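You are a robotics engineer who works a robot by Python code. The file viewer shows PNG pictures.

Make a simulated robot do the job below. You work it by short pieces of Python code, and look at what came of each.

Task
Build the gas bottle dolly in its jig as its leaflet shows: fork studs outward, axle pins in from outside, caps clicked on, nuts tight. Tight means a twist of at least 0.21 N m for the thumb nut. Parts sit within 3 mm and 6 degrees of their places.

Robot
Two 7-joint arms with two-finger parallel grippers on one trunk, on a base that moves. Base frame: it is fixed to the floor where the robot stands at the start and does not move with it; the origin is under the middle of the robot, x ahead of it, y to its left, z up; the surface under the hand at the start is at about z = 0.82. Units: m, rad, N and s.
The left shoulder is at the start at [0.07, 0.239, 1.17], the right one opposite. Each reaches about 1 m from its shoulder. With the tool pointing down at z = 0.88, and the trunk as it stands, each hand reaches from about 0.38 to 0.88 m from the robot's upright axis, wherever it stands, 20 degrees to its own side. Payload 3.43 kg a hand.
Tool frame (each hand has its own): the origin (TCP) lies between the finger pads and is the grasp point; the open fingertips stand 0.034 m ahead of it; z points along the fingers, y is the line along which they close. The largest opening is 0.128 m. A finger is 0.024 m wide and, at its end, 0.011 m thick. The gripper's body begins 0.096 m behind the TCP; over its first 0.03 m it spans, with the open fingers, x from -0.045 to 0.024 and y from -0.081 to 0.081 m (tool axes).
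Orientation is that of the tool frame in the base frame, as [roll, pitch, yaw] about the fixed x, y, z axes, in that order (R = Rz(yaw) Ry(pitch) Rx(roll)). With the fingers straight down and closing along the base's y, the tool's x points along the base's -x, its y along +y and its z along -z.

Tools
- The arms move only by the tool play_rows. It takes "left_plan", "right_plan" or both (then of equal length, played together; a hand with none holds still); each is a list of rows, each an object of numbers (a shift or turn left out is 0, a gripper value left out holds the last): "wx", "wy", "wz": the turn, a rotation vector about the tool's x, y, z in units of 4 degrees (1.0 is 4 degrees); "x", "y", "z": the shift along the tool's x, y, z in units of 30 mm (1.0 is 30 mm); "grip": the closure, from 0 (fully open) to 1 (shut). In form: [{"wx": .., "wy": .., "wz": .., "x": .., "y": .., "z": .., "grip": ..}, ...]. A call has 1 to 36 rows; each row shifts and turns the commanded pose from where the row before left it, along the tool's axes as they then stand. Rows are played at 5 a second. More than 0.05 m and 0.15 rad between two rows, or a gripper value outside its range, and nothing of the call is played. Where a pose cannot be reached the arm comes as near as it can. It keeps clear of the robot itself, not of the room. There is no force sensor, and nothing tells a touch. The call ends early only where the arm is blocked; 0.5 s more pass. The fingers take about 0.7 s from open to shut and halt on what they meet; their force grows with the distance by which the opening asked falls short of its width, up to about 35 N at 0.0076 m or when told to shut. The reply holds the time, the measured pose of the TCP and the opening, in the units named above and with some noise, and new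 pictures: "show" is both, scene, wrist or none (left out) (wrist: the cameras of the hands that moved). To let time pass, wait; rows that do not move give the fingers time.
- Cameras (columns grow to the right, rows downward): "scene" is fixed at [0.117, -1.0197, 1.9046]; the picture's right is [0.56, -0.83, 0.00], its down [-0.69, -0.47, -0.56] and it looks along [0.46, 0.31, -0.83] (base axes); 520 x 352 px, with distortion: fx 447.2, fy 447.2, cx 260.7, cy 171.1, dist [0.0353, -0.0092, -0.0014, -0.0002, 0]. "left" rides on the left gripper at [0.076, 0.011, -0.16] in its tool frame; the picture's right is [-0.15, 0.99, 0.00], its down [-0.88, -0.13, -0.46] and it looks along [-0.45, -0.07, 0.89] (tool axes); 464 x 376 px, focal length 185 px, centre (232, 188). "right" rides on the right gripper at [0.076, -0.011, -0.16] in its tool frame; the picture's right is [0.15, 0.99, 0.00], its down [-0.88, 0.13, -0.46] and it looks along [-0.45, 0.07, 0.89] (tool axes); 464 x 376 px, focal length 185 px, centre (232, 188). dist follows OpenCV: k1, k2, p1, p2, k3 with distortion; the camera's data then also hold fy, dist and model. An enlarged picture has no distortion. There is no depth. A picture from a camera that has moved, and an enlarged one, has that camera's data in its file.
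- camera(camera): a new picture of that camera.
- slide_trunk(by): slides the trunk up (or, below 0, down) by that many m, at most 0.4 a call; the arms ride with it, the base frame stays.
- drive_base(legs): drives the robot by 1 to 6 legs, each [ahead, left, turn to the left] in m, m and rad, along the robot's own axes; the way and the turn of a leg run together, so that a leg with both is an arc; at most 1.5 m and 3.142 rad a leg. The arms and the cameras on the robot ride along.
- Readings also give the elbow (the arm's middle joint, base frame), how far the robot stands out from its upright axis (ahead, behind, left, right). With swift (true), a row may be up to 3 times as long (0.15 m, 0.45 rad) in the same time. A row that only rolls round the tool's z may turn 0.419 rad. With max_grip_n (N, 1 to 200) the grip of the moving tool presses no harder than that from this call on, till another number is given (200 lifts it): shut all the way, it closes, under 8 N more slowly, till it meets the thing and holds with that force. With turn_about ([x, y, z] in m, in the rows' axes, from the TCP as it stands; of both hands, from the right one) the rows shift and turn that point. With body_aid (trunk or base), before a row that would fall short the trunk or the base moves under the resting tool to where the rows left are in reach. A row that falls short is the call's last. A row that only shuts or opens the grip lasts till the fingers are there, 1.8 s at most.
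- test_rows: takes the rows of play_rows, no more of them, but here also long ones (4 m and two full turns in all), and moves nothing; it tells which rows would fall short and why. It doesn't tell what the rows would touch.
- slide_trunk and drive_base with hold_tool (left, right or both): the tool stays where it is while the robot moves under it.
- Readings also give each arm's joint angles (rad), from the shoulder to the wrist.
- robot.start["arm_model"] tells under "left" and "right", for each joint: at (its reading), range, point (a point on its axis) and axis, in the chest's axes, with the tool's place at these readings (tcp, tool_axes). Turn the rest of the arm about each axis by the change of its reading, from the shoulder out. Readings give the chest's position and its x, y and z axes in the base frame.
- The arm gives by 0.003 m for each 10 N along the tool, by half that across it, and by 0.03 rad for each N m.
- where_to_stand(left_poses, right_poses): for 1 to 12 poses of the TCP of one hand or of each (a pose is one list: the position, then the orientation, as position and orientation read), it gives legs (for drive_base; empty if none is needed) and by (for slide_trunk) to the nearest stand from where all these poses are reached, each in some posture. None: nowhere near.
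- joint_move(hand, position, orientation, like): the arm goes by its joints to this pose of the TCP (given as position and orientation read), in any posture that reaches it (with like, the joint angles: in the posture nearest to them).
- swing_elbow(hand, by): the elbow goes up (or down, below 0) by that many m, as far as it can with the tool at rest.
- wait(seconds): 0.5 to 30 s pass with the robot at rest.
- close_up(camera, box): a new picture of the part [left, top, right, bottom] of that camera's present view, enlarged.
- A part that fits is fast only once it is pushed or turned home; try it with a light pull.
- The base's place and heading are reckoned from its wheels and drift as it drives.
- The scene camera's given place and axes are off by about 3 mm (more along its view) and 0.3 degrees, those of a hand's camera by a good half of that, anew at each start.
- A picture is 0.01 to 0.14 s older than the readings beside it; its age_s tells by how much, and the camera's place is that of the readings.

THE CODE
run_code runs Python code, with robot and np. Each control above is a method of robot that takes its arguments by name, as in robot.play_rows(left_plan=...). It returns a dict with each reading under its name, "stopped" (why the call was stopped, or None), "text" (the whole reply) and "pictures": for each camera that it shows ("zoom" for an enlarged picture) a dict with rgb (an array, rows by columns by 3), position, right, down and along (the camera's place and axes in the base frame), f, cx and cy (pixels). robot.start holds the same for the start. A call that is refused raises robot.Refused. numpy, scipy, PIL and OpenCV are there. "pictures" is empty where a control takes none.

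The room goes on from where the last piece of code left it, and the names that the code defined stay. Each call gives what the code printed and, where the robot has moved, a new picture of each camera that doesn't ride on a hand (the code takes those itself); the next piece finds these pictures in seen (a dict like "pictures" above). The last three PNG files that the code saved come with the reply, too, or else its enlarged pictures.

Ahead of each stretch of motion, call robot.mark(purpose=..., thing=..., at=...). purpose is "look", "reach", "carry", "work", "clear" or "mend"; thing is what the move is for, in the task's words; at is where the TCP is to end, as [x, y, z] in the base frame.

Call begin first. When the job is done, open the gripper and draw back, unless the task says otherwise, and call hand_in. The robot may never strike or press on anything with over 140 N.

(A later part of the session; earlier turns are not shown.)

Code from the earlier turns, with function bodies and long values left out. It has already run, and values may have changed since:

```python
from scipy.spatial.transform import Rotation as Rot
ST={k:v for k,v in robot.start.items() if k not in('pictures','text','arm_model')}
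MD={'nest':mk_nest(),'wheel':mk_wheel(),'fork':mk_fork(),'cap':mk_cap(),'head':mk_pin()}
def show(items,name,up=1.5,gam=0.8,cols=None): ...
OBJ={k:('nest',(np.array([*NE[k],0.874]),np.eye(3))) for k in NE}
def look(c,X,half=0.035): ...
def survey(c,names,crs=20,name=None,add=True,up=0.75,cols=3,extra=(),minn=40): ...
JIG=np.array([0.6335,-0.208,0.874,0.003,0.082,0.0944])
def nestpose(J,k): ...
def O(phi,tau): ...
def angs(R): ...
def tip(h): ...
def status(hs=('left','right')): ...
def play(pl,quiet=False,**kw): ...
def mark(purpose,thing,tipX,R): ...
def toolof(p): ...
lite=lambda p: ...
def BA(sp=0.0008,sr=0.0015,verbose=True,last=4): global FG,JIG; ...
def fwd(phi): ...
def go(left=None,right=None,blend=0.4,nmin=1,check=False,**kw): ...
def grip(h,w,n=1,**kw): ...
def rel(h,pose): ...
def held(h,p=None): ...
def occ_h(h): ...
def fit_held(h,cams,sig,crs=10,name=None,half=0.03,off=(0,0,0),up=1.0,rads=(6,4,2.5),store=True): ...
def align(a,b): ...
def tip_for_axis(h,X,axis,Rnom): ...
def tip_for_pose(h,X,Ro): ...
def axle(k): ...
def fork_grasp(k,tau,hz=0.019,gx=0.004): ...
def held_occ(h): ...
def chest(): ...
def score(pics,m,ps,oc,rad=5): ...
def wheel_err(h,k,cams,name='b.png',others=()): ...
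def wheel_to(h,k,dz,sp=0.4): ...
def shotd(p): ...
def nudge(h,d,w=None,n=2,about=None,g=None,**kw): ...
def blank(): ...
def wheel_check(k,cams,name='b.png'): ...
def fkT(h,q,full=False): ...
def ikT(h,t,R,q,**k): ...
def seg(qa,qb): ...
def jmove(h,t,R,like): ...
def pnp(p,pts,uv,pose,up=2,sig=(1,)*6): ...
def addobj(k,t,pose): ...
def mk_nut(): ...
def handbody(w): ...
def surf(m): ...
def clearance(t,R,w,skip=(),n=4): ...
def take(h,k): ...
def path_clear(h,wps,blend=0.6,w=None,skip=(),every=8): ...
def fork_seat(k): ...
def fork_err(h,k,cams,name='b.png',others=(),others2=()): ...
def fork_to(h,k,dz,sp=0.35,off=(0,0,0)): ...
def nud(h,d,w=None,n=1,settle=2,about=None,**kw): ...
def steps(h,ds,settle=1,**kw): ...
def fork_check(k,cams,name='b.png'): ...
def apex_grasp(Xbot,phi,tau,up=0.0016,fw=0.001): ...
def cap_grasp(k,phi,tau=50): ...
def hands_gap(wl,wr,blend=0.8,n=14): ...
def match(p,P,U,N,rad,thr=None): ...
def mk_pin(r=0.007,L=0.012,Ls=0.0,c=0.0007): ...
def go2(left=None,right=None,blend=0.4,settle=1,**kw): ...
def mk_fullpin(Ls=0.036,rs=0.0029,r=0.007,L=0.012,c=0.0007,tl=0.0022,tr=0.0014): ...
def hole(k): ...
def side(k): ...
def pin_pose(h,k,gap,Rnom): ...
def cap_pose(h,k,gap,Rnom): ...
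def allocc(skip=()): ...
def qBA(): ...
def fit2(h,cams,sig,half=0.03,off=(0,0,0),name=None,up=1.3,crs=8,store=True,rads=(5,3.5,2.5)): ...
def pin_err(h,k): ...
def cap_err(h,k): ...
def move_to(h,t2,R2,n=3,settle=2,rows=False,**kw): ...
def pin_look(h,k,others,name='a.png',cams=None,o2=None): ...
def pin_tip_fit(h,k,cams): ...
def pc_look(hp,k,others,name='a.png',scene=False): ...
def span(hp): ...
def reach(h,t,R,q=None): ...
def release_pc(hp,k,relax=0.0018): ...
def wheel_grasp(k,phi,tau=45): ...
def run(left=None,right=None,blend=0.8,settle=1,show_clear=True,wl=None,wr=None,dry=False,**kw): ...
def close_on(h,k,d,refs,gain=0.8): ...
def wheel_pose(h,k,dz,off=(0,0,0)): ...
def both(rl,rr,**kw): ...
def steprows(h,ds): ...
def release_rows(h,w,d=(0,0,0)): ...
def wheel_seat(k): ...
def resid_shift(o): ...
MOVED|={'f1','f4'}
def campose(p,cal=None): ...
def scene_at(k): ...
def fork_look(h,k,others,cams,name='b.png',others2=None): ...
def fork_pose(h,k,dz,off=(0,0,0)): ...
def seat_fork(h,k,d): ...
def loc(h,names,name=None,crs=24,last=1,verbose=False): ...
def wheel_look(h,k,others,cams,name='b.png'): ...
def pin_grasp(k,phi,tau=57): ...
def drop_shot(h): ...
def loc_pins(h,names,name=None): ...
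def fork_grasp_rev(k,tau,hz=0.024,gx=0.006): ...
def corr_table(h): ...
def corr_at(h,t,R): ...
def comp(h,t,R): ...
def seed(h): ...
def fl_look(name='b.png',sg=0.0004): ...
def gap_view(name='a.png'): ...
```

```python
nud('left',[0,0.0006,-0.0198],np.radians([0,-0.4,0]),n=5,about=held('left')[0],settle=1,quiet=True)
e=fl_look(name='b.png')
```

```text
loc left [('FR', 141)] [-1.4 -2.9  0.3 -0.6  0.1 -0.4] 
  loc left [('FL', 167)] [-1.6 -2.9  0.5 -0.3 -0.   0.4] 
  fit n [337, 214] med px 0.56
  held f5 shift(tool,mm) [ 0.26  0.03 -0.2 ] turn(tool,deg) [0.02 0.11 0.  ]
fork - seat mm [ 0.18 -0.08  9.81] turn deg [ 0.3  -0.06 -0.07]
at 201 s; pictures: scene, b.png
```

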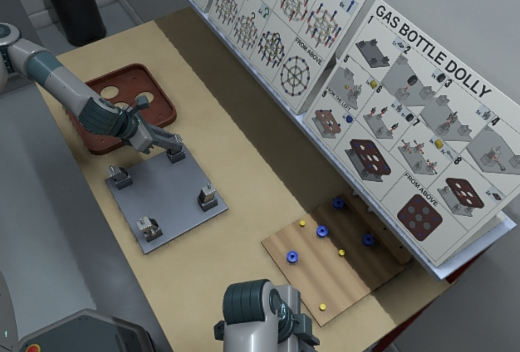

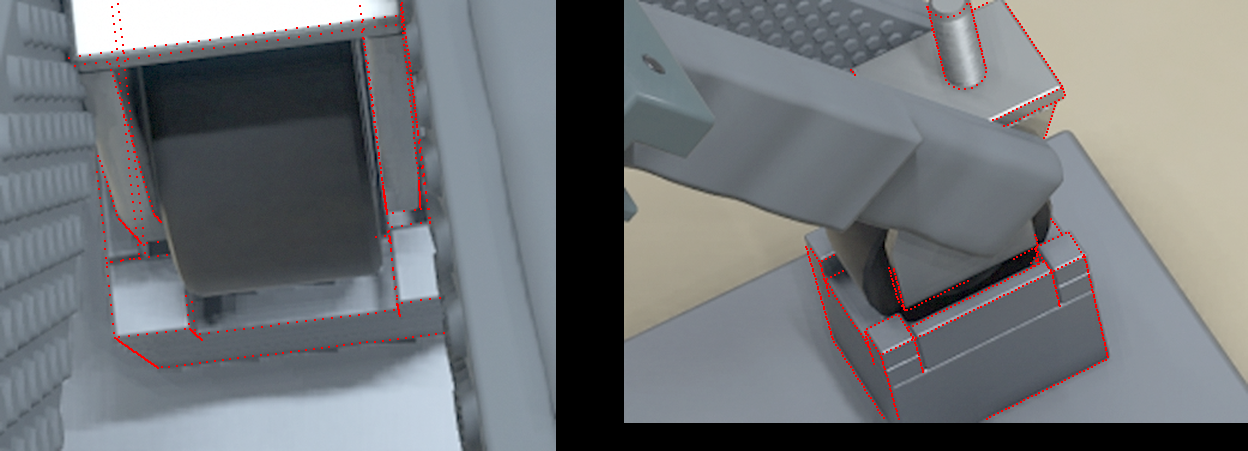

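```python
play({'left_plan':steprows('left',[(-0.1,0.1,-2.5),(0,0,-2),(0,0,-1.3)])+[{}]},quiet=True)
e=fl_look(name='b.png')
```

```text
loc left [('FR', 139)] [-1.8 -2.2  0.2 -0.5 -0.1 -0.6] 
  loc left [('FL', 193)] [-2.3 -1.6  1.  -0.7 -0.5  0.4] 
  fit n [369, 200] med px 0.73
  held f5 shift(tool,mm) [-0.22  0.01  0.41] turn(tool,deg) [ 0.   -0.1   0.04]
fork - seat mm [0.13 0.67 5.34] turn deg [ 0.67 -0.11 -0.09]
at 202 s; pictures: scene, b.png
```

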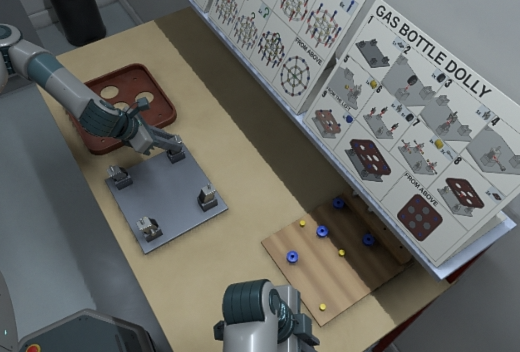

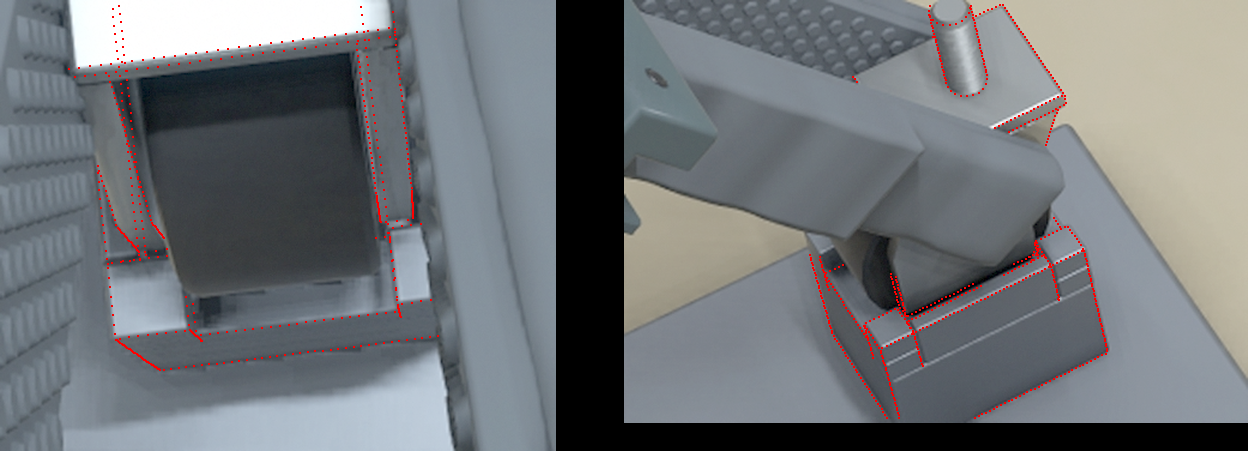

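```python
play({'left_plan':steprows('left',[(0,-0.6,0.5),(0,-0.4,-0.6)])+[{}]},quiet=True)
e=fl_look(name='b.png')
```

```text
loc left [('FR', 137)] [-0.3 -3.4  0.8 -1.  -0.3 -0.4] 
  loc left [('FL', 148)] [-0.5 -2.8  1.5 -1.3 -0.6 -0.5] 
  fit n [332, 206] med px 0.74
  held f5 shift(tool,mm) [-0.22  0.05  0.04] turn(tool,deg) [ 0.01 -0.13  0.03]
fork - seat mm [-0.08 -0.45  2.48] turn deg [ 0.37  0.21 -0.1 ]
at 202 s; pictures: scene, b.png
```

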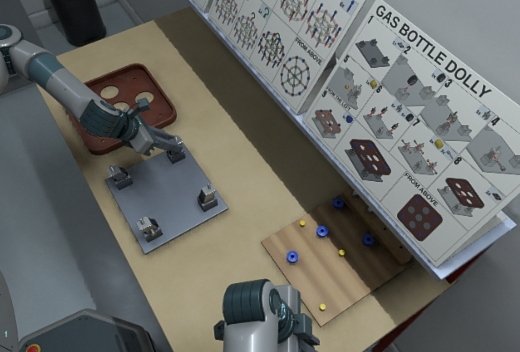

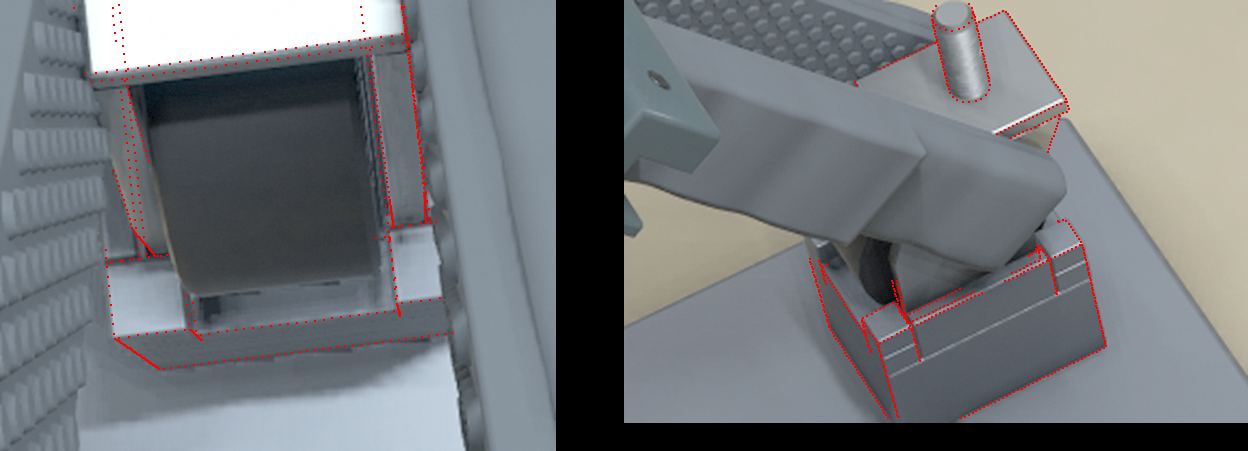

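```python
seat_fork('left','FL',(0,0.3,-2.8))
t,R=tip('left');t2=t+[-0.03,-0.005,0.08]
mark('clear','fork',t2,R)
go2([(t-0.03*R[:,2]+[0,0,0.015],R,None,0.4),(t2,R,0.035,0.6)],None,settle=0,quiet=True)
loc('left',['FR'],crs=30);loc('left',['FL'],crs=10);scene_at('FL');fork_check('FL',['left','scene'],name='a.png')
def cap_grasp(k,phi,tau=50): return apex_grasp(OBJ[k][1][0]-[0,0,0.0134],phi,tau,up=0.002,fw=0.0005)
for phi in(-45,-30,-20):
    g,R=cap_grasp('c1',phi);print(phi,clearance(g,R,0.028,['c1'],3))
gc,Rc_=cap_grasp('c1',-30);pc_=gc-0.07*Rc_[:,2]+[0,0,0.012]
wl=[(np.array([0.70,-0.16,1.02]),O(130,-25),0.03),(np.array([0.75,-0.29,1.03]),O(45,8),0.03),(pc_+[-0.025,0.03,0.07],O(-22,44),0.028,0.9),(pc_,Rc_,0.028,0.45)]
run(wl,None,dry=True)
```

```text
loc left [('FR', 143)] [-1.1 -2.5  0.7 -1.1  0.3 -0.6] 
  loc left [('FL', 122)] [-0.8 -3.2 -0.6 -0.9  0.3 -0.8] 
  fit n [359, 455] med px 0.57
fork FL - seat [0.33 0.16 0.39] [ 0.22  0.1  -0.06]
-45 [(1.7, 'FFR', 6), (17.9, 'WFR', 6), (19.9, 'n2', 2)]
-30 [(15.3, 'n2', 2), (26.4, 'FFR', 6), (27.1, 'WFR', 6)]
-20 [(11.2, 'n2', 2), (39.5, 'n1', 3), (53.6, 'FFR', 8)]
left: 47:FFL0/999 48:FFL0/999 55:FFL0/999 62:FFL0/999 68:FFL0/999 72:FFL0/999 72:FFL0/999 83:FFL0/999 98:FFL0/999 107:FFR0/999 94:shelf4/999 82:shelf4/999 77:shelf4/999 80:shelf4/999 76:FFR0/999 56:FFR0/999 59:FFR0/999 79:FFR1/999 98:FFR4/999 90:shelf5/999 78:FFR6/999 46:FFR6/999 28:FFR6/999
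test 36 rows: every row is in reach
at 205 s; pictures: scene, a.png
```

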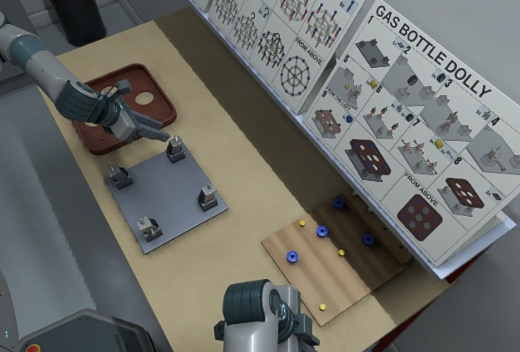

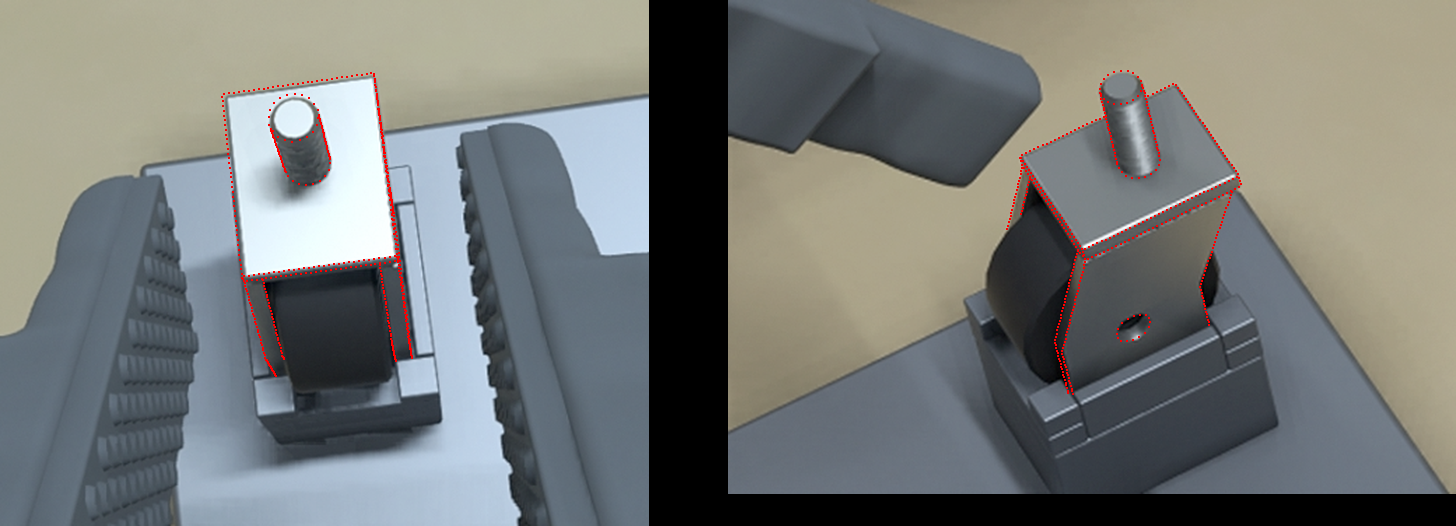

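```python
import inspect
status()
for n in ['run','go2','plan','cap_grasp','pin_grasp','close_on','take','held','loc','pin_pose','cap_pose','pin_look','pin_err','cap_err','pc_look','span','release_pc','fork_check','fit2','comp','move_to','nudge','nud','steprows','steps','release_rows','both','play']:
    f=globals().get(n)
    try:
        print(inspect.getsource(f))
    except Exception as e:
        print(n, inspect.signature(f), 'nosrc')
```

```text
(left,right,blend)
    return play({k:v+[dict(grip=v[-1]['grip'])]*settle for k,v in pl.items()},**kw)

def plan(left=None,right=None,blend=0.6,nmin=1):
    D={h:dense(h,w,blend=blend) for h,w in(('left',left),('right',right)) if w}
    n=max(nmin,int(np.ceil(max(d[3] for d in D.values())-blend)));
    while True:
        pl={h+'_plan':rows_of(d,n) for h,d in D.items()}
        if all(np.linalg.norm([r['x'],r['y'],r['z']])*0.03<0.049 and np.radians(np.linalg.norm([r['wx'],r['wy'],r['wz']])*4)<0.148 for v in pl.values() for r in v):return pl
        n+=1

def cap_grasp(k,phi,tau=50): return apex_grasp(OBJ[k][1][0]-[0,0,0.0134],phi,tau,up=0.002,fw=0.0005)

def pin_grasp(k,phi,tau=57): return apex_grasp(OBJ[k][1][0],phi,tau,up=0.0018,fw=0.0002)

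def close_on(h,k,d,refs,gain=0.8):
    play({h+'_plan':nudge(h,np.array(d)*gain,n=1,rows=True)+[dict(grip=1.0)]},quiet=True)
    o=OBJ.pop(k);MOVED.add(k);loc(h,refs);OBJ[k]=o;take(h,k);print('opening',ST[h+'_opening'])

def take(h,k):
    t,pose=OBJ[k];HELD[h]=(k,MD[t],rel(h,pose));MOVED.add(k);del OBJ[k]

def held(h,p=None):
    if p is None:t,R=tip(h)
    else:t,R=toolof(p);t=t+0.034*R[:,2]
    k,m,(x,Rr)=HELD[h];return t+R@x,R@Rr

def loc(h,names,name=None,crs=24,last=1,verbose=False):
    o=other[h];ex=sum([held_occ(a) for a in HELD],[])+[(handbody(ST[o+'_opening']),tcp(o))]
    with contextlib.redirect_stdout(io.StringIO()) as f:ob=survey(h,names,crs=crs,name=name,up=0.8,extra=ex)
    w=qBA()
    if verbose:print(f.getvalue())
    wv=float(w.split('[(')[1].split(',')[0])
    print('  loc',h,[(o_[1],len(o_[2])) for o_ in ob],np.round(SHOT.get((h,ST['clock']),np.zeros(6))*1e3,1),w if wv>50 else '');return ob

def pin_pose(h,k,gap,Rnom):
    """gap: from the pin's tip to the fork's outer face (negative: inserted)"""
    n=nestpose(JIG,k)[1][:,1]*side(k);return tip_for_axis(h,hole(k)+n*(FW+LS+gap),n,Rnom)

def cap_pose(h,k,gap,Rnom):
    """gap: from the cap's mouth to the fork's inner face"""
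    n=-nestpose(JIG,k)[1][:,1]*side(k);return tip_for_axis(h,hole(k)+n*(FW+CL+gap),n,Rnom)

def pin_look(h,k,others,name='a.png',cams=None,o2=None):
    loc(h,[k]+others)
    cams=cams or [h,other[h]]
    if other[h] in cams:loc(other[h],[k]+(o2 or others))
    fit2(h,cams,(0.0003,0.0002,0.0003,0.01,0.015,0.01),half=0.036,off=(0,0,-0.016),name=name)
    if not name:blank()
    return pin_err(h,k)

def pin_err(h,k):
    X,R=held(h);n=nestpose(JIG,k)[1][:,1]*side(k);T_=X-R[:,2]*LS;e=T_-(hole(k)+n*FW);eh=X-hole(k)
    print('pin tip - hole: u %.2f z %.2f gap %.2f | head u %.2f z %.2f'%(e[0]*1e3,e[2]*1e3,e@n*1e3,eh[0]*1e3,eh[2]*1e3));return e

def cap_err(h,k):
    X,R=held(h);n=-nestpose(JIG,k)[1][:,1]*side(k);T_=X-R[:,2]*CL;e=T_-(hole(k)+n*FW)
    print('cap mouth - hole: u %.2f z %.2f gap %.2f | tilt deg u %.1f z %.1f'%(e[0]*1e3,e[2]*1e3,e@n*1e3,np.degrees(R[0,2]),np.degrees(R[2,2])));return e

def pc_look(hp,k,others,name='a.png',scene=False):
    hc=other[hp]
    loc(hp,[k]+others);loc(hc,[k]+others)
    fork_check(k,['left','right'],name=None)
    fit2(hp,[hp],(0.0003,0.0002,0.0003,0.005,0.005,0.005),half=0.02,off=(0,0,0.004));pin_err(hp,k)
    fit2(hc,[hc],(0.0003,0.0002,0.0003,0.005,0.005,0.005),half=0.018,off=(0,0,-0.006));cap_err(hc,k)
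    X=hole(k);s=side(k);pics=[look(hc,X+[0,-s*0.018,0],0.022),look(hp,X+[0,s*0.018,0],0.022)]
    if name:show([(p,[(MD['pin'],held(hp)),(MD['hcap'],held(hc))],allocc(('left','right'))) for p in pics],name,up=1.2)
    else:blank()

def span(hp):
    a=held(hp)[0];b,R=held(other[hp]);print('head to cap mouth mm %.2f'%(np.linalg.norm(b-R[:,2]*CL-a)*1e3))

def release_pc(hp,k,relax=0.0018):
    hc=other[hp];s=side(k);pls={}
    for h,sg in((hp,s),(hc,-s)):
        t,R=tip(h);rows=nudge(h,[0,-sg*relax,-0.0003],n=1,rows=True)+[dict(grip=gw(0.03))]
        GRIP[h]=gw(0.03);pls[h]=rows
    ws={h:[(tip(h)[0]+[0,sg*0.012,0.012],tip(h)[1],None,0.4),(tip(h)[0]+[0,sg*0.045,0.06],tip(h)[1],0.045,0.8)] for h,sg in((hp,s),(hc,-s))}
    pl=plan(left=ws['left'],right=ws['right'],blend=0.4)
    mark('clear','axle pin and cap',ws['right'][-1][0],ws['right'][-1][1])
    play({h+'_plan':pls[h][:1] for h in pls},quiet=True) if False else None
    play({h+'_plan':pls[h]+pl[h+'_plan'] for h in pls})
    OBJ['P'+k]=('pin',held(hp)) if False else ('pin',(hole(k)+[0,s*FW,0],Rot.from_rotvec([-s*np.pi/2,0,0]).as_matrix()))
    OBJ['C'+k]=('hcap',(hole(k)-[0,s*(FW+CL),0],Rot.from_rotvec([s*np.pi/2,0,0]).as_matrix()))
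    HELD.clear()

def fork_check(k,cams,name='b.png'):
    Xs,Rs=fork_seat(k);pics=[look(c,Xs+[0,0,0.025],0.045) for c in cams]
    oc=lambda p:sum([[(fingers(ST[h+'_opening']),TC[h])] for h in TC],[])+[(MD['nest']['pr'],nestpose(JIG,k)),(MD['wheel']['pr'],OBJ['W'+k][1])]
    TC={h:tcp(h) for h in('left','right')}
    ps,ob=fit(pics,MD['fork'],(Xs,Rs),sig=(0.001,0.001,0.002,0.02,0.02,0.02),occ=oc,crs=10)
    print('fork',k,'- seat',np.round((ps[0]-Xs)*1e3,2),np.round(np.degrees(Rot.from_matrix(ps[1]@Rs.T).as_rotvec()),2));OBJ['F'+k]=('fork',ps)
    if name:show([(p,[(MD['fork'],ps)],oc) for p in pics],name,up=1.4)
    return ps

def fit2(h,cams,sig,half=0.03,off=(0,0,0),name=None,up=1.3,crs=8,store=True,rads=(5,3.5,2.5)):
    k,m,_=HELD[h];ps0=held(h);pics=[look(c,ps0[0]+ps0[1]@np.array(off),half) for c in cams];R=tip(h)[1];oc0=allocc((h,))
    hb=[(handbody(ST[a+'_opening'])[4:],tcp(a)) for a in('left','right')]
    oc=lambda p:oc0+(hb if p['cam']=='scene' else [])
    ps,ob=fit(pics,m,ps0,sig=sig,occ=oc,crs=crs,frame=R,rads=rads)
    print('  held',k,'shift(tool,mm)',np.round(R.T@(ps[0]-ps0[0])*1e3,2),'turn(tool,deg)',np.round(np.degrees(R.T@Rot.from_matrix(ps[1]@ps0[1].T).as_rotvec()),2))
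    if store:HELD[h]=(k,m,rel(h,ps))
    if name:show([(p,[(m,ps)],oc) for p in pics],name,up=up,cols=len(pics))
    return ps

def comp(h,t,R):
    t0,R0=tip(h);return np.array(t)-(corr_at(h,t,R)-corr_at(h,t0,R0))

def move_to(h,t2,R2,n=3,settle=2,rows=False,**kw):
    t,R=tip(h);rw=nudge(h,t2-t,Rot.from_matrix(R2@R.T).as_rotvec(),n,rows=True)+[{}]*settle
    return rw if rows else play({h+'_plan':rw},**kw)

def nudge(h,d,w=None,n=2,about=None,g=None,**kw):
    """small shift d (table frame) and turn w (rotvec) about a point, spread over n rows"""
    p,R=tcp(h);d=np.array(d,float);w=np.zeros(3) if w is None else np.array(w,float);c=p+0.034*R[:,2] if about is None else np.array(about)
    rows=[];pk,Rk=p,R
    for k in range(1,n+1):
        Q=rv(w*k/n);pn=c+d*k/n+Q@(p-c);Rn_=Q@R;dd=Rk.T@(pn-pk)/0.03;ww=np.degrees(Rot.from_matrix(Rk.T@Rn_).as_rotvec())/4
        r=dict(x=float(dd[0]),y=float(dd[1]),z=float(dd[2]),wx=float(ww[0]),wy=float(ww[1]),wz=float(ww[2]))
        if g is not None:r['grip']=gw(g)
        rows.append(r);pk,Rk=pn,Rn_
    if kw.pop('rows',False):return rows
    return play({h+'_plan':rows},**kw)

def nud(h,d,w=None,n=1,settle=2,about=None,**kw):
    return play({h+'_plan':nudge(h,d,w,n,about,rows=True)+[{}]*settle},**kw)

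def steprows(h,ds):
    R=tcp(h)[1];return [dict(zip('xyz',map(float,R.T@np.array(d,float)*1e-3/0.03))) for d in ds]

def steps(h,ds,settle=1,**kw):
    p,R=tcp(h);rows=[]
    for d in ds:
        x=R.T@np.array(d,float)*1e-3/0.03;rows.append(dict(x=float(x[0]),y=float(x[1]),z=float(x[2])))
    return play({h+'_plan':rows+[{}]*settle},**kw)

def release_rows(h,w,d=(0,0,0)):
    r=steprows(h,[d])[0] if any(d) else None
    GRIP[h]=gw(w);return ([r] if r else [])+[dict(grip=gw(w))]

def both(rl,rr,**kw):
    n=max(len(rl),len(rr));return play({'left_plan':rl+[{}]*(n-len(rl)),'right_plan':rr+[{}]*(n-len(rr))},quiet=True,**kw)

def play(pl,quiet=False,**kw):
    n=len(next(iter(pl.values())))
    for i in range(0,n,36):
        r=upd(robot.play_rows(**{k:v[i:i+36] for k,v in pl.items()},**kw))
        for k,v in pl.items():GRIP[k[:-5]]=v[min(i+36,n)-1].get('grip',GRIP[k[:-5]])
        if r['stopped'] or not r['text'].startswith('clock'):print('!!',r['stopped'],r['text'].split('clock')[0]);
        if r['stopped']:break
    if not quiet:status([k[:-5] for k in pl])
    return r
at 205 s; pictures: none, as the robot has not moved
```

```python
status()
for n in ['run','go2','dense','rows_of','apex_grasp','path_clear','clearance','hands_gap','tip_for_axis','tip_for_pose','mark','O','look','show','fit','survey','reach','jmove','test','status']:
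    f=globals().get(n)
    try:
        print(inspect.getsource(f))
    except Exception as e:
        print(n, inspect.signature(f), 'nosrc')
```

```text
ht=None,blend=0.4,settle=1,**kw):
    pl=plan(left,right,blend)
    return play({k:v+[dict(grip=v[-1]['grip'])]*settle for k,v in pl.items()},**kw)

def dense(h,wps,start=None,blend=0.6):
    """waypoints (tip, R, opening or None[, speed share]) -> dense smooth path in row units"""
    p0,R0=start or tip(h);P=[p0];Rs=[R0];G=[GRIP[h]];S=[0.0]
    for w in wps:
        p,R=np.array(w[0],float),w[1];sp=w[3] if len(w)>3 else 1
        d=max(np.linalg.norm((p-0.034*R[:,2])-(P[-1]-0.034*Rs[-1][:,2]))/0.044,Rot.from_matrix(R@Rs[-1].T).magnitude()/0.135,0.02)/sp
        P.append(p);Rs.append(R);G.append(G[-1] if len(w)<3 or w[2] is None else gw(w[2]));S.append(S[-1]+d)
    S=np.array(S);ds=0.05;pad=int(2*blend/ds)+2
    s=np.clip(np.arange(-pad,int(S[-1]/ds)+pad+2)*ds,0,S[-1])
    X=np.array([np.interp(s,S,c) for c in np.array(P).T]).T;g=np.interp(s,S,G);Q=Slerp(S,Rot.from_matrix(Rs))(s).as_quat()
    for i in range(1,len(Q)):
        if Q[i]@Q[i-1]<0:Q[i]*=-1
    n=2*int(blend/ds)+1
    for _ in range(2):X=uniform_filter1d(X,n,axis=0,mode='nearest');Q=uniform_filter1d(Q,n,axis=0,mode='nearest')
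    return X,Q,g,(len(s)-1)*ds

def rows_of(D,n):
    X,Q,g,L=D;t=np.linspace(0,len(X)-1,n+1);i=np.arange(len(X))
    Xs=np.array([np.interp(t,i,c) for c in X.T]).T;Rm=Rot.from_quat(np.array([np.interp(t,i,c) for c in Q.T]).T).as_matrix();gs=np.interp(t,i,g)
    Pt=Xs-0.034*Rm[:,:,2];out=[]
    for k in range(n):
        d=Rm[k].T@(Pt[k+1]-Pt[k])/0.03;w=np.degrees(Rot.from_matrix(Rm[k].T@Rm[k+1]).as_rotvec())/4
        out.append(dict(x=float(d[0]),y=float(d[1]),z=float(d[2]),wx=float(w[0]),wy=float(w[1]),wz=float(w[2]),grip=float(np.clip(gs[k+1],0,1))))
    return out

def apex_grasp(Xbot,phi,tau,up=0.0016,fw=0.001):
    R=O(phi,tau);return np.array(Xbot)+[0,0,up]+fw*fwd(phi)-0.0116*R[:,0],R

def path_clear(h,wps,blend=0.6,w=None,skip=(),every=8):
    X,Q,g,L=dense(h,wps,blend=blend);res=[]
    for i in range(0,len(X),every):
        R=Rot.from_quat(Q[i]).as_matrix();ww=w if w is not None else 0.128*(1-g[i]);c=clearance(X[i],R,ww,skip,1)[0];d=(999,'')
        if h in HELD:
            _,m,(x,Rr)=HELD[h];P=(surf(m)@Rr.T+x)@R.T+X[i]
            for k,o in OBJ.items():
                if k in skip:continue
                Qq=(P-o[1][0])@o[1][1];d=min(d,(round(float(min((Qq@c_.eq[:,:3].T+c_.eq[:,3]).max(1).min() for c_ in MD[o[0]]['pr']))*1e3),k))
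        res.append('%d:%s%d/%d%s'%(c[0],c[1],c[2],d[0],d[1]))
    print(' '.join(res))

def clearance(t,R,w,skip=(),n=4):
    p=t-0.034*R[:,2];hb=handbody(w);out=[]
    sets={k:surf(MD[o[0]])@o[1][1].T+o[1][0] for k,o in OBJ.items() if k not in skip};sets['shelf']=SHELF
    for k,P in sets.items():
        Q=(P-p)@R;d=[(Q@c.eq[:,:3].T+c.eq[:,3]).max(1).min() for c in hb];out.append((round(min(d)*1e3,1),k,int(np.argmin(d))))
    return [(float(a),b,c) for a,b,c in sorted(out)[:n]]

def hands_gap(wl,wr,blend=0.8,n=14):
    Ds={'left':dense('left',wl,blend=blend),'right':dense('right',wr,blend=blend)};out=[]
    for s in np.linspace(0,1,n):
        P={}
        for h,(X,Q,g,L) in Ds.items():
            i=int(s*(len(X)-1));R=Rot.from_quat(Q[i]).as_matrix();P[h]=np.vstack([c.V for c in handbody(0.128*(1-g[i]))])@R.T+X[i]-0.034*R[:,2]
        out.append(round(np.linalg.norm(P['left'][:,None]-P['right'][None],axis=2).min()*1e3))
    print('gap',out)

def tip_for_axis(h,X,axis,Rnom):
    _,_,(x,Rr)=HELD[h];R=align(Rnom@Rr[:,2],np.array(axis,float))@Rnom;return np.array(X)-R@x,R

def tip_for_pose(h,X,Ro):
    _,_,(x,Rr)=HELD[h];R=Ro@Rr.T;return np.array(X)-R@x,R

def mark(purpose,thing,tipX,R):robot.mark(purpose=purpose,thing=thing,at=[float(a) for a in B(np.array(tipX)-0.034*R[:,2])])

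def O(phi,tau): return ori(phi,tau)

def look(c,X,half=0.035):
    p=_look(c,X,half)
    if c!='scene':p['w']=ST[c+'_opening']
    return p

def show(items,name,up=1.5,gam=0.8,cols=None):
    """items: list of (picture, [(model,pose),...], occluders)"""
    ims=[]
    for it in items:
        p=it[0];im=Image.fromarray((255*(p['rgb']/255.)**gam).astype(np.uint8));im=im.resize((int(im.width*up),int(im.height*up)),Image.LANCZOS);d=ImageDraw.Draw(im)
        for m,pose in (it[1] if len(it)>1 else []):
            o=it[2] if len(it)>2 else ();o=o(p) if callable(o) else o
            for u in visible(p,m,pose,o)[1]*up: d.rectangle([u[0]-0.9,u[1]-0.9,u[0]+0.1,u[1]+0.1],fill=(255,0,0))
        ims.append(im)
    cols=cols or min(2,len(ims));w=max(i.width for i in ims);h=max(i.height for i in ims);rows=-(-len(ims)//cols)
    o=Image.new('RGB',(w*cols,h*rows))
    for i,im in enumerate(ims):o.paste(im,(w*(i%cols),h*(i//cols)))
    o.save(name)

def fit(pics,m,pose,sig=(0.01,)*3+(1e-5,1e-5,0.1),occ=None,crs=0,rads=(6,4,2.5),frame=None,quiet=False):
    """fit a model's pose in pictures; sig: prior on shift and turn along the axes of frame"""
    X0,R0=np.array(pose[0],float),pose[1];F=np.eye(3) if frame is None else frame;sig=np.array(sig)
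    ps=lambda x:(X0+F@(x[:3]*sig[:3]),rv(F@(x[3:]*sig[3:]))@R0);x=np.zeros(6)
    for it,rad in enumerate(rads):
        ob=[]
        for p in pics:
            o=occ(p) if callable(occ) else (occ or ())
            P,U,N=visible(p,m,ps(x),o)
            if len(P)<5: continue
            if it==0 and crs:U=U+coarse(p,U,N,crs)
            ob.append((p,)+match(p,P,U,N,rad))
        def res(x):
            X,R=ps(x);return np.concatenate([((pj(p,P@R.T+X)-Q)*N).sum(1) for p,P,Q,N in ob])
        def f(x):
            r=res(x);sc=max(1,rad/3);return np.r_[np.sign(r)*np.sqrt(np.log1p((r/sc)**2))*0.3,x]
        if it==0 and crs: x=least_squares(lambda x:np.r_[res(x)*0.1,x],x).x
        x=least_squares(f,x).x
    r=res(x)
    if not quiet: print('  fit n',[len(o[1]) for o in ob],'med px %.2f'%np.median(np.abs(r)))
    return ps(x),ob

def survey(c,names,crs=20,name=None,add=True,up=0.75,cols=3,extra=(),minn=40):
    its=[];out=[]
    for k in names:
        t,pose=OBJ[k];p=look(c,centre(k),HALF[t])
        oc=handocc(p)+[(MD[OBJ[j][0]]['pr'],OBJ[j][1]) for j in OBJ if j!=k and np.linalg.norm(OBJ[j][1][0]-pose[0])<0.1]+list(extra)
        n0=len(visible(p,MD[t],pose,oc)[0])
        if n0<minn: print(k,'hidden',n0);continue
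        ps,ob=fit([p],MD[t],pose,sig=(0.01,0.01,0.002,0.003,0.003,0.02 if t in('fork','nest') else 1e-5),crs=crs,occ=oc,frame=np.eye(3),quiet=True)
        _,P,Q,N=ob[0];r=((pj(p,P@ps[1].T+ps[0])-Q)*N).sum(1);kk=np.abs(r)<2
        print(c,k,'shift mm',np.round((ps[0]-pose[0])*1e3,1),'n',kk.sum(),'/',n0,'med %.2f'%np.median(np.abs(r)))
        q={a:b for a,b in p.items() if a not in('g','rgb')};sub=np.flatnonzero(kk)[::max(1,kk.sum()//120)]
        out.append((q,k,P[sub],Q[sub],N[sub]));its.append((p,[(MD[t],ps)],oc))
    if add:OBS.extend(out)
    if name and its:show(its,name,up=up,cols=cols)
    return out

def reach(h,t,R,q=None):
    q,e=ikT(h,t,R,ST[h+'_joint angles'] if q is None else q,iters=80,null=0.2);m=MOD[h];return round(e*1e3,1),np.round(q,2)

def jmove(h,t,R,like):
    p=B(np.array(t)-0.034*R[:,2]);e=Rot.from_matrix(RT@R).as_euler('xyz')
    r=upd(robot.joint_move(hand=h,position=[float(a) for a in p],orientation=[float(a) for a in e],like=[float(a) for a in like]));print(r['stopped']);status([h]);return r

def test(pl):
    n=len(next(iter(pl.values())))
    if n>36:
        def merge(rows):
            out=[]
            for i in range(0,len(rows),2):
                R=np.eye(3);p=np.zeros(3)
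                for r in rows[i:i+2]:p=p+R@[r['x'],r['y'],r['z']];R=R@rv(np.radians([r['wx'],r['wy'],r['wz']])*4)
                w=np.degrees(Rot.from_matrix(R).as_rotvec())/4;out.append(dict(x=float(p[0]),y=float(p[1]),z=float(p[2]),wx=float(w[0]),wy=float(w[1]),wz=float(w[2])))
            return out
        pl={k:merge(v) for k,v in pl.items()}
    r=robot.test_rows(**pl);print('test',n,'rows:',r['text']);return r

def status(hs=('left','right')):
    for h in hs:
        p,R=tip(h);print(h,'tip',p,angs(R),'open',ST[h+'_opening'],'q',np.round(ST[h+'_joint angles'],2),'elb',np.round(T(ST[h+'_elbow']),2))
at 205 s; pictures: none, as the robot has not moved
```

```python
for k,(t,(X,R)) in OBJ.items():print(k,t,np.round(X,4),np.round(np.degrees(Rot.from_matrix(R).as_rotvec()),1))
print(MOVED, JIG)
for w in wl:print(np.round(w[0],3),np.round(angs(w[1]),1),w[2:])
print(np.round(gc[0],4) if isinstance(gc,tuple) else gc)
for c in ['scene','left','right']:
    p=robot.camera(camera=c)['pictures'][c]
    from PIL import Image
    Image.fromarray(p['rgb']).resize((p['rgb'].shape[1]*2,p['rgb'].shape[0]*2),Image.LANCZOS).save(c+'.png')
```

```text
NR nest [ 0.5543 -0.2957  0.8689] [0.  0.  0.1]
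FR nest [ 0.7178 -0.2956  0.8689] [0.  0.  0.1]
NL nest [ 0.5541 -0.1085  0.8689] [0.  0.  0.1]
FL nest [ 0.7177 -0.1084  0.8689] [0.  0.  0.1]
c1 cap [ 0.8994 -0.4837  0.8423] [0.  0.  5.3]
c3 cap [ 0.9339 -0.6053  0.8423] [  0.    0.  -11.8]
c4 cap [ 0.8097 -0.6887  0.8423] [0.  0.  6.5]
p1 head [ 1.0533 -0.5029  0.873 ] [ 0.   0.  -1.5]
p2 head [ 1.0537 -0.5623  0.873 ] [ 0.   0.  -2.2]
WNR wheel [ 0.5549 -0.2966  0.8763] [-90.8  -0.    0. ]
n1 nut [ 0.8222 -0.5508  0.829 ] [0. 0. 0.]
n2 nut [ 0.9281 -0.5344  0.829 ] [0. 0. 0.]
n3 nut [ 1.0132 -0.6179  0.829 ] [0. 0. 0.]
n4 nut [ 1.0155 -0.4903  0.829 ] [0. 0. 0.]
FNR fork [ 0.5542 -0.2956  0.8637] [  -0.6    0.1 -180. ]
PNR pin [ 0.5543 -0.3082  0.8776] [90.  0.  0.]
CNR hcap [ 0.5543 -0.2694  0.8776] [-90.   0.   0.]
WNL wheel [ 0.5529 -0.1086  0.8781] [-90.4   0.2  -0.2]
WFR wheel [ 0.7171 -0.2966  0.8776] [-89.4  -0.5   0.5]
FNL fork [ 0.5532 -0.1081  0.8632] [  -1.2   -0.6 -180. ]
FFR fork [ 0.7174 -0.2951  0.8631] [ 0.2 -0.4 -0.4]
rack rack [ 1.0545 -0.594   0.8732] [0. 0. 0.]
WFL wheel [ 0.7177 -0.1081  0.8772] [-90.7   0.1  -0.1]
FFL fork [ 0.718  -0.1082  0.8637] [ 0.2  0.1 -0. ]
{'p4', 'w3', 'p3', 'w1', 'f1', 'f4', 'f5', 'w2', 'f3', 'w4', 'c2', 'f2'} [ 0.636  -0.202   0.8689  0.0009  0.0818  0.0936]
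[ 0.7  -0.16  1.02] [130. -25.   0.] (0.03,)
[ 0.75 -0.29  1.03] [45.  8.  0.] (0.03,)
[ 0.835 -0.431  0.967] [-22.  44.   0.] (0.028, 0.9)
[ 0.86  -0.461  0.897] [-30.  50.  -0.] (0.028, 0.45)
[ 0.9063 -0.4877  0.8398]
at 205 s; pictures: scene.png, left.png, right.png
```

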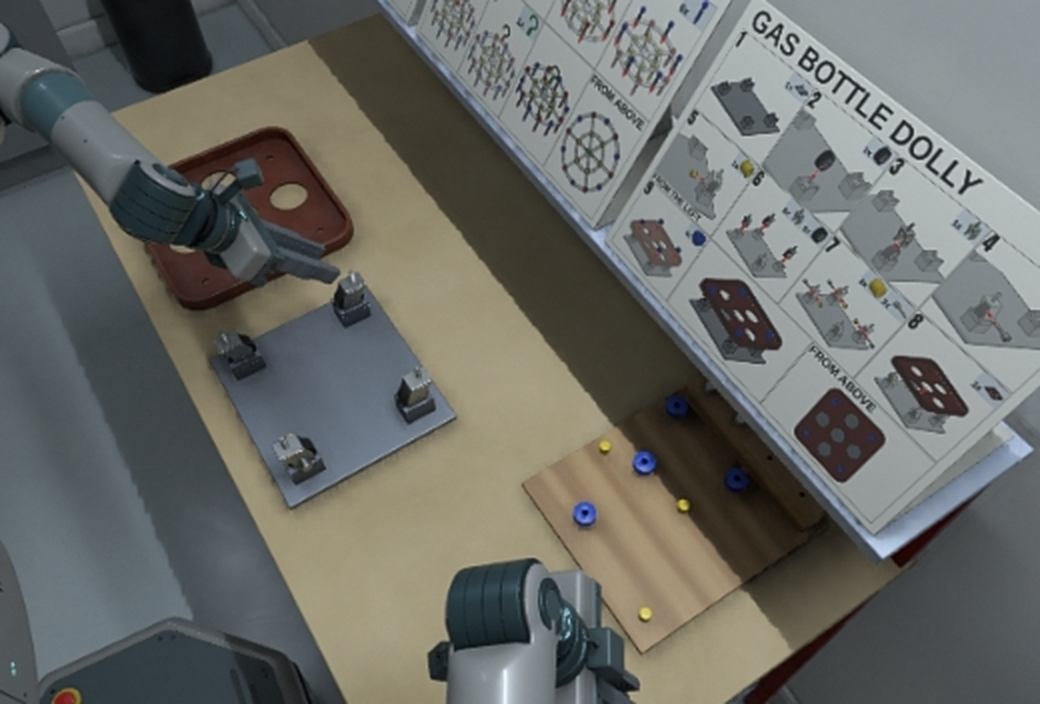

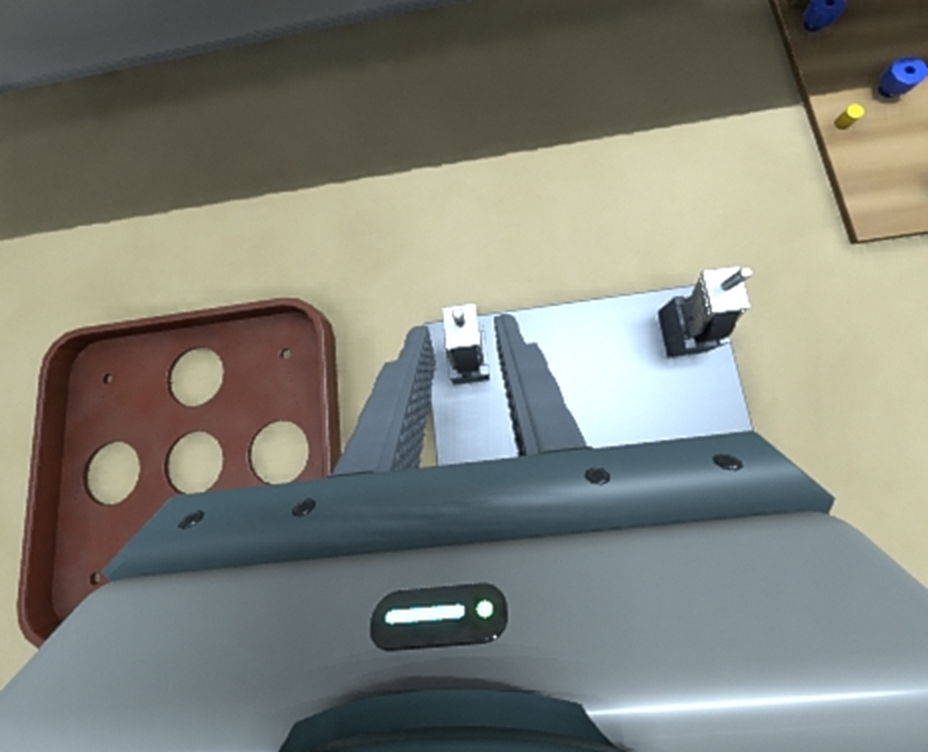

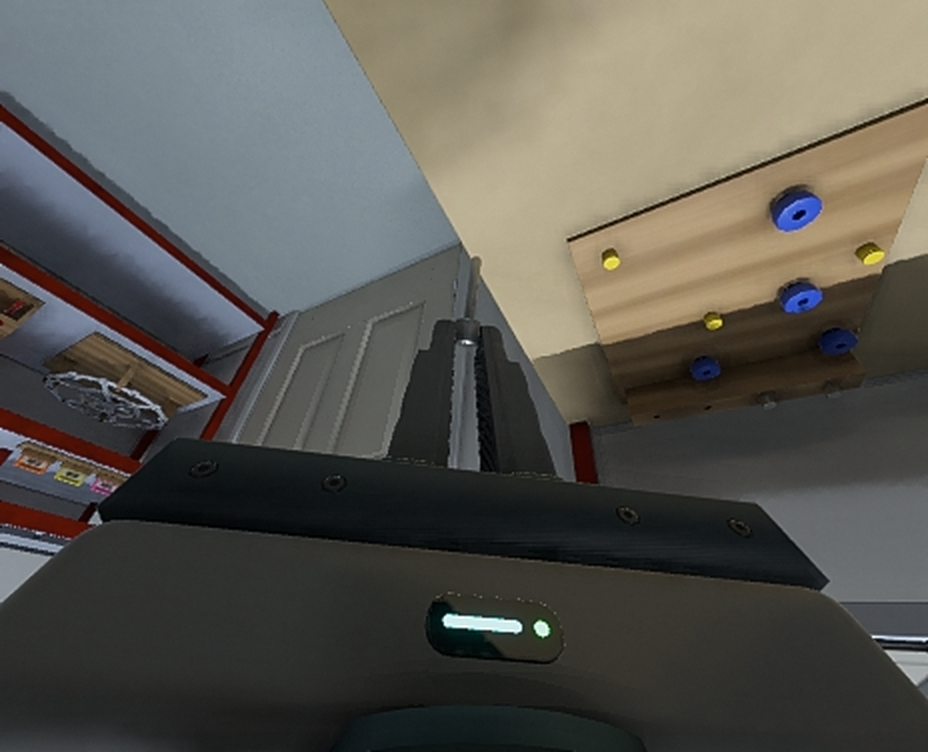

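```python
status()
for phi in(-20,-23,-26,-30):
    g,R=cap_grasp('c1',phi);print(phi,np.round(g,4),clearance(g,R,0.028,skip=('c1',),n=4),reach('left',g,R))
```

```text
left tip [ 0.6987 -0.113   0.9652] [-179.98  -37.3    -0.11] open 0.0351 q [ 1.55  1.16 -1.51  2.45 -2.18  1.49  1.4 ] elb [0.44 0.22 1.17]
right tip [ 0.6989 -0.7791  1.0084] [-35.31  25.22  -0.16] open 0.0124 q [ 1.92  0.94 -1.79  2.03 -1.8   1.55 -1.55] elb [ 0.38 -0.97  1.26]
-20 [ 0.9069 -0.4865  0.8398] [(11.2, 'n2', 2), (39.5, 'n1', 3), (53.6, 'FFR', 8), (57.9, 'WFR', 8)] (np.float64(170.6), array([ 0.57, -0.26, -0.29,  1.62, -2.83,  1.31,  2.97]))
-23 [ 0.9068 -0.4869  0.8398] [(12.5, 'n2', 2), (42.0, 'n1', 3), (47.5, 'FFR', 8), (48.8, 'FR', 6)] (np.float64(144.5), array([ 0.59, -0.23, -0.29,  1.59, -2.83,  1.31,  2.97]))
-26 [ 0.9066 -0.4872  0.8398] [(13.7, 'n2', 2), (39.3, 'FR', 6), (40.7, 'FFR', 8), (42.0, 'WFR', 6)] (np.float64(118.6), array([ 0.6 , -0.21, -0.3 ,  1.57, -2.83,  1.31,  2.97]))
-30 [ 0.9063 -0.4877  0.8398] [(15.3, 'n2', 2), (26.4, 'FFR', 6), (27.1, 'WFR', 6), (31.4, 'FR', 6)] (np.float64(84.3), array([ 0.62, -0.18, -0.3 ,  1.55, -2.83,  1.31,  2.97]))
at 205 s; pictures: none, as the robot has not moved
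```

```python
gc,Rc_=cap_grasp('c1',-24);pc_=gc-Rc_[:,2]*0.05+[0,0,0.022]
wl=[(np.array([0.70,-0.16,1.03]),O(130,-25),0.03),(np.array([0.755,-0.29,1.045]),O(45,8),0.03),(np.array([0.835,-0.437,0.98]),O(-18,43),0.028,0.9),(comp('left',pc_,Rc_),Rc_,0.028,0.45)]
print(pc_)
mark('reach','cap',gc,Rc_)
run(wl,None)
loc('left',['c1','c3','c4'],name='a.png');status(['left'])
```

```text
[ 0.8717 -0.4714  0.8939]
left: 47:FFL0/999 49:FFL0/999 57:FFL0/999 66:FFL0/999 74:FFL0/999 81:FFL0/999 81:FFL0/999 87:FFL0/999 105:FFL0/999 113:FFL0/999 89:shelf4/999 79:shelf4/999 74:shelf4/999 77:shelf4/999 81:shelf4/999 66:FFR0/999 68:FFR0/999 88:FFR1/999 95:shelf5/999 85:shelf5/999 69:n12/999 54:n12/999 43:n13/999 39:n13/999
test 37 rows: every row is in reach
left tip [ 0.8715 -0.471   0.8935] [-23.63  49.91  -0.16] open 0.0284 q [ 1.52  0.35 -1.77  1.74 -2.54  1.06 -1.73] elb [ 0.62 -0.06  1.14]
  loc left [('c1', 70), ('c3', 68), ('c4', 69)] [-2.7  2.5  0.6  0.1  0.9 -0.4] 
left tip [ 0.8714 -0.4728  0.8939] [-23.69  49.91  -0.14] open 0.0284 q [ 1.52  0.35 -1.77  1.74 -2.54  1.06 -1.73] elb [ 0.62 -0.06  1.14]
at 214 s; pictures: scene, a.png
```

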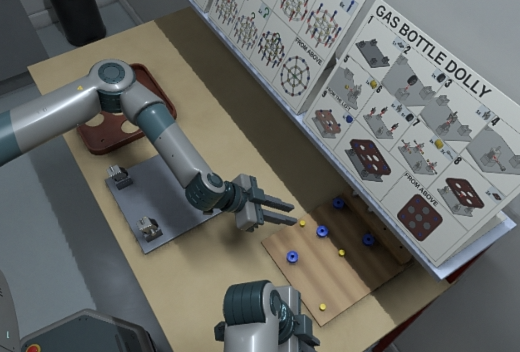

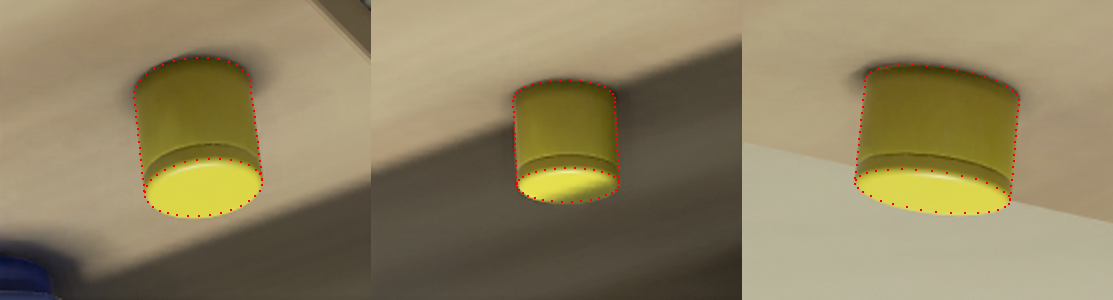

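```python
ob=survey('left',['n1','n2','n3','n4'],crs=30,name='a.png',add=False,up=1.0,cols=2)
ob=survey('right',['n1','n2','n3','n4'],crs=30,name='b.png',add=False,up=1.0,cols=2)
m=MD['nut'];print(m.keys());print([ (np.round(c.V.min(0),4),np.round(c.V.max(0),4),len(c.V)) for c in m['pr']])
```

```text
left n1 shift mm [ 0.4 -0.1 -1.3] n 220 / 310 med 0.89
left n2 shift mm [-1.   1.2  0. ] n 199 / 281 med 0.95
n3 hidden 0
left n4 shift mm [ 0.8  1.3 -0.3] n 90 / 88 med 0.61
right n1 shift mm [-1.3 -0.9 -0.3] n 158 / 299 med 0.88
right n2 shift mm [-0.5 -0.9 -1. ] n 191 / 308 med 1.17
right n3 shift mm [-1.5 -1.4 -0.1] n 225 / 311 med 0.89
right n4 shift mm [ 1.6 -0.3 -1.8] n 254 / 313 med 0.79
dict_keys(['pr', 'ln', 'sp'])
[(array([-0.015 , -0.0143,  0.008 ]), array([0.015 , 0.0143, 0.0195]), 20), (array([-0.009, -0.009,  0.   ]), array([0.009, 0.009, 0.008]), 40)]
at 214 s; pictures: a.png, b.png
```

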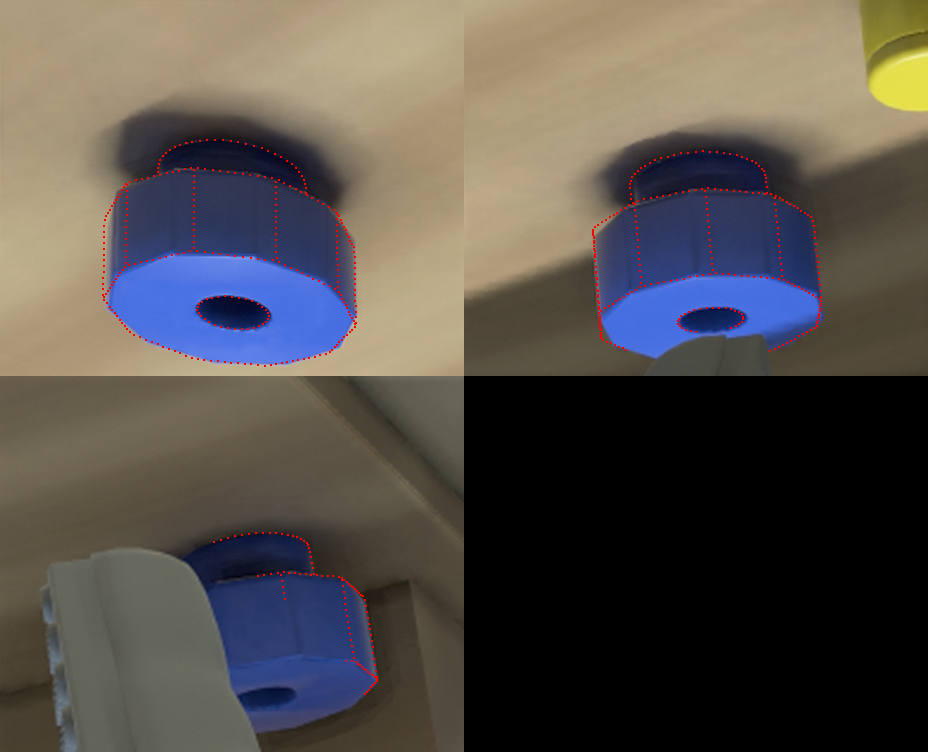

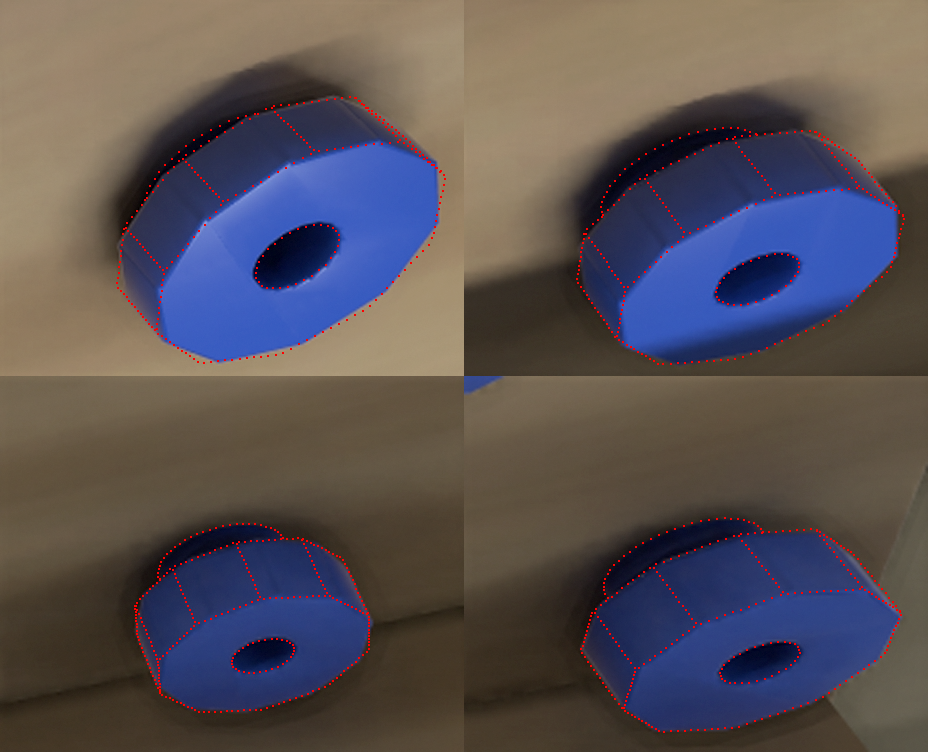

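```python
print(MD['nut']['ln'] if len(str(MD['nut']['ln']))<600 else str(MD['nut']['ln'])[:600]); print(str(MD['nut']['sp'])[:300])
pics=[look('left',OBJ['n1'][1][0]+[0,0,0.012],0.019),look('right',OBJ['n1'][1][0]+[0,0,0.012],0.019),look('right',OBJ['n2'][1][0]+[0,0,0.012],0.019),look('left',OBJ['n2'][1][0]+[0,0,0.012],0.019)]
show([(p,) for p in pics],'a.png',up=1.3,gam=0.6)
```

```text
[(array([0.0043, 0.    , 0.0196]), array([0.004 , 0.0016, 0.0196]), array([0., 0., 1.])), (array([0.004 , 0.0016, 0.0196]), array([0.003 , 0.003 , 0.0196]), array([0., 0., 1.])), (array([0.003 , 0.003 , 0.0196]), array([0.0016, 0.004 , 0.0196]), array([0., 0., 1.])), (array([0.0016, 0.004 , 0.0196]), array([0.    , 0.0043, 0.0196]), array([0., 0., 1.])), (array([0.    , 0.0043, 0.0196]), array([-0.0016,  0.004 ,  0.0196]), array([0., 0., 1.])), (array([-0.0016,  0.004 ,  0.0196]), array([-0.003 ,  0.003 ,  0.0196]), array([0., 0., 1.])), (array([-0.003 ,  0.003 ,  0.0196]), array([-0.004 ,  0.
[[ 0.0121 -0.0088  0.008 ]
 [ 0.0121 -0.0088  0.0099]
 [ 0.0121 -0.0088  0.0118]
 ...
 [ 0.0053 -0.0073  0.008 ]
 [ 0.0073 -0.0053  0.008 ]
 [ 0.0086 -0.0028  0.008 ]]
at 214 s; pictures: a.png
```

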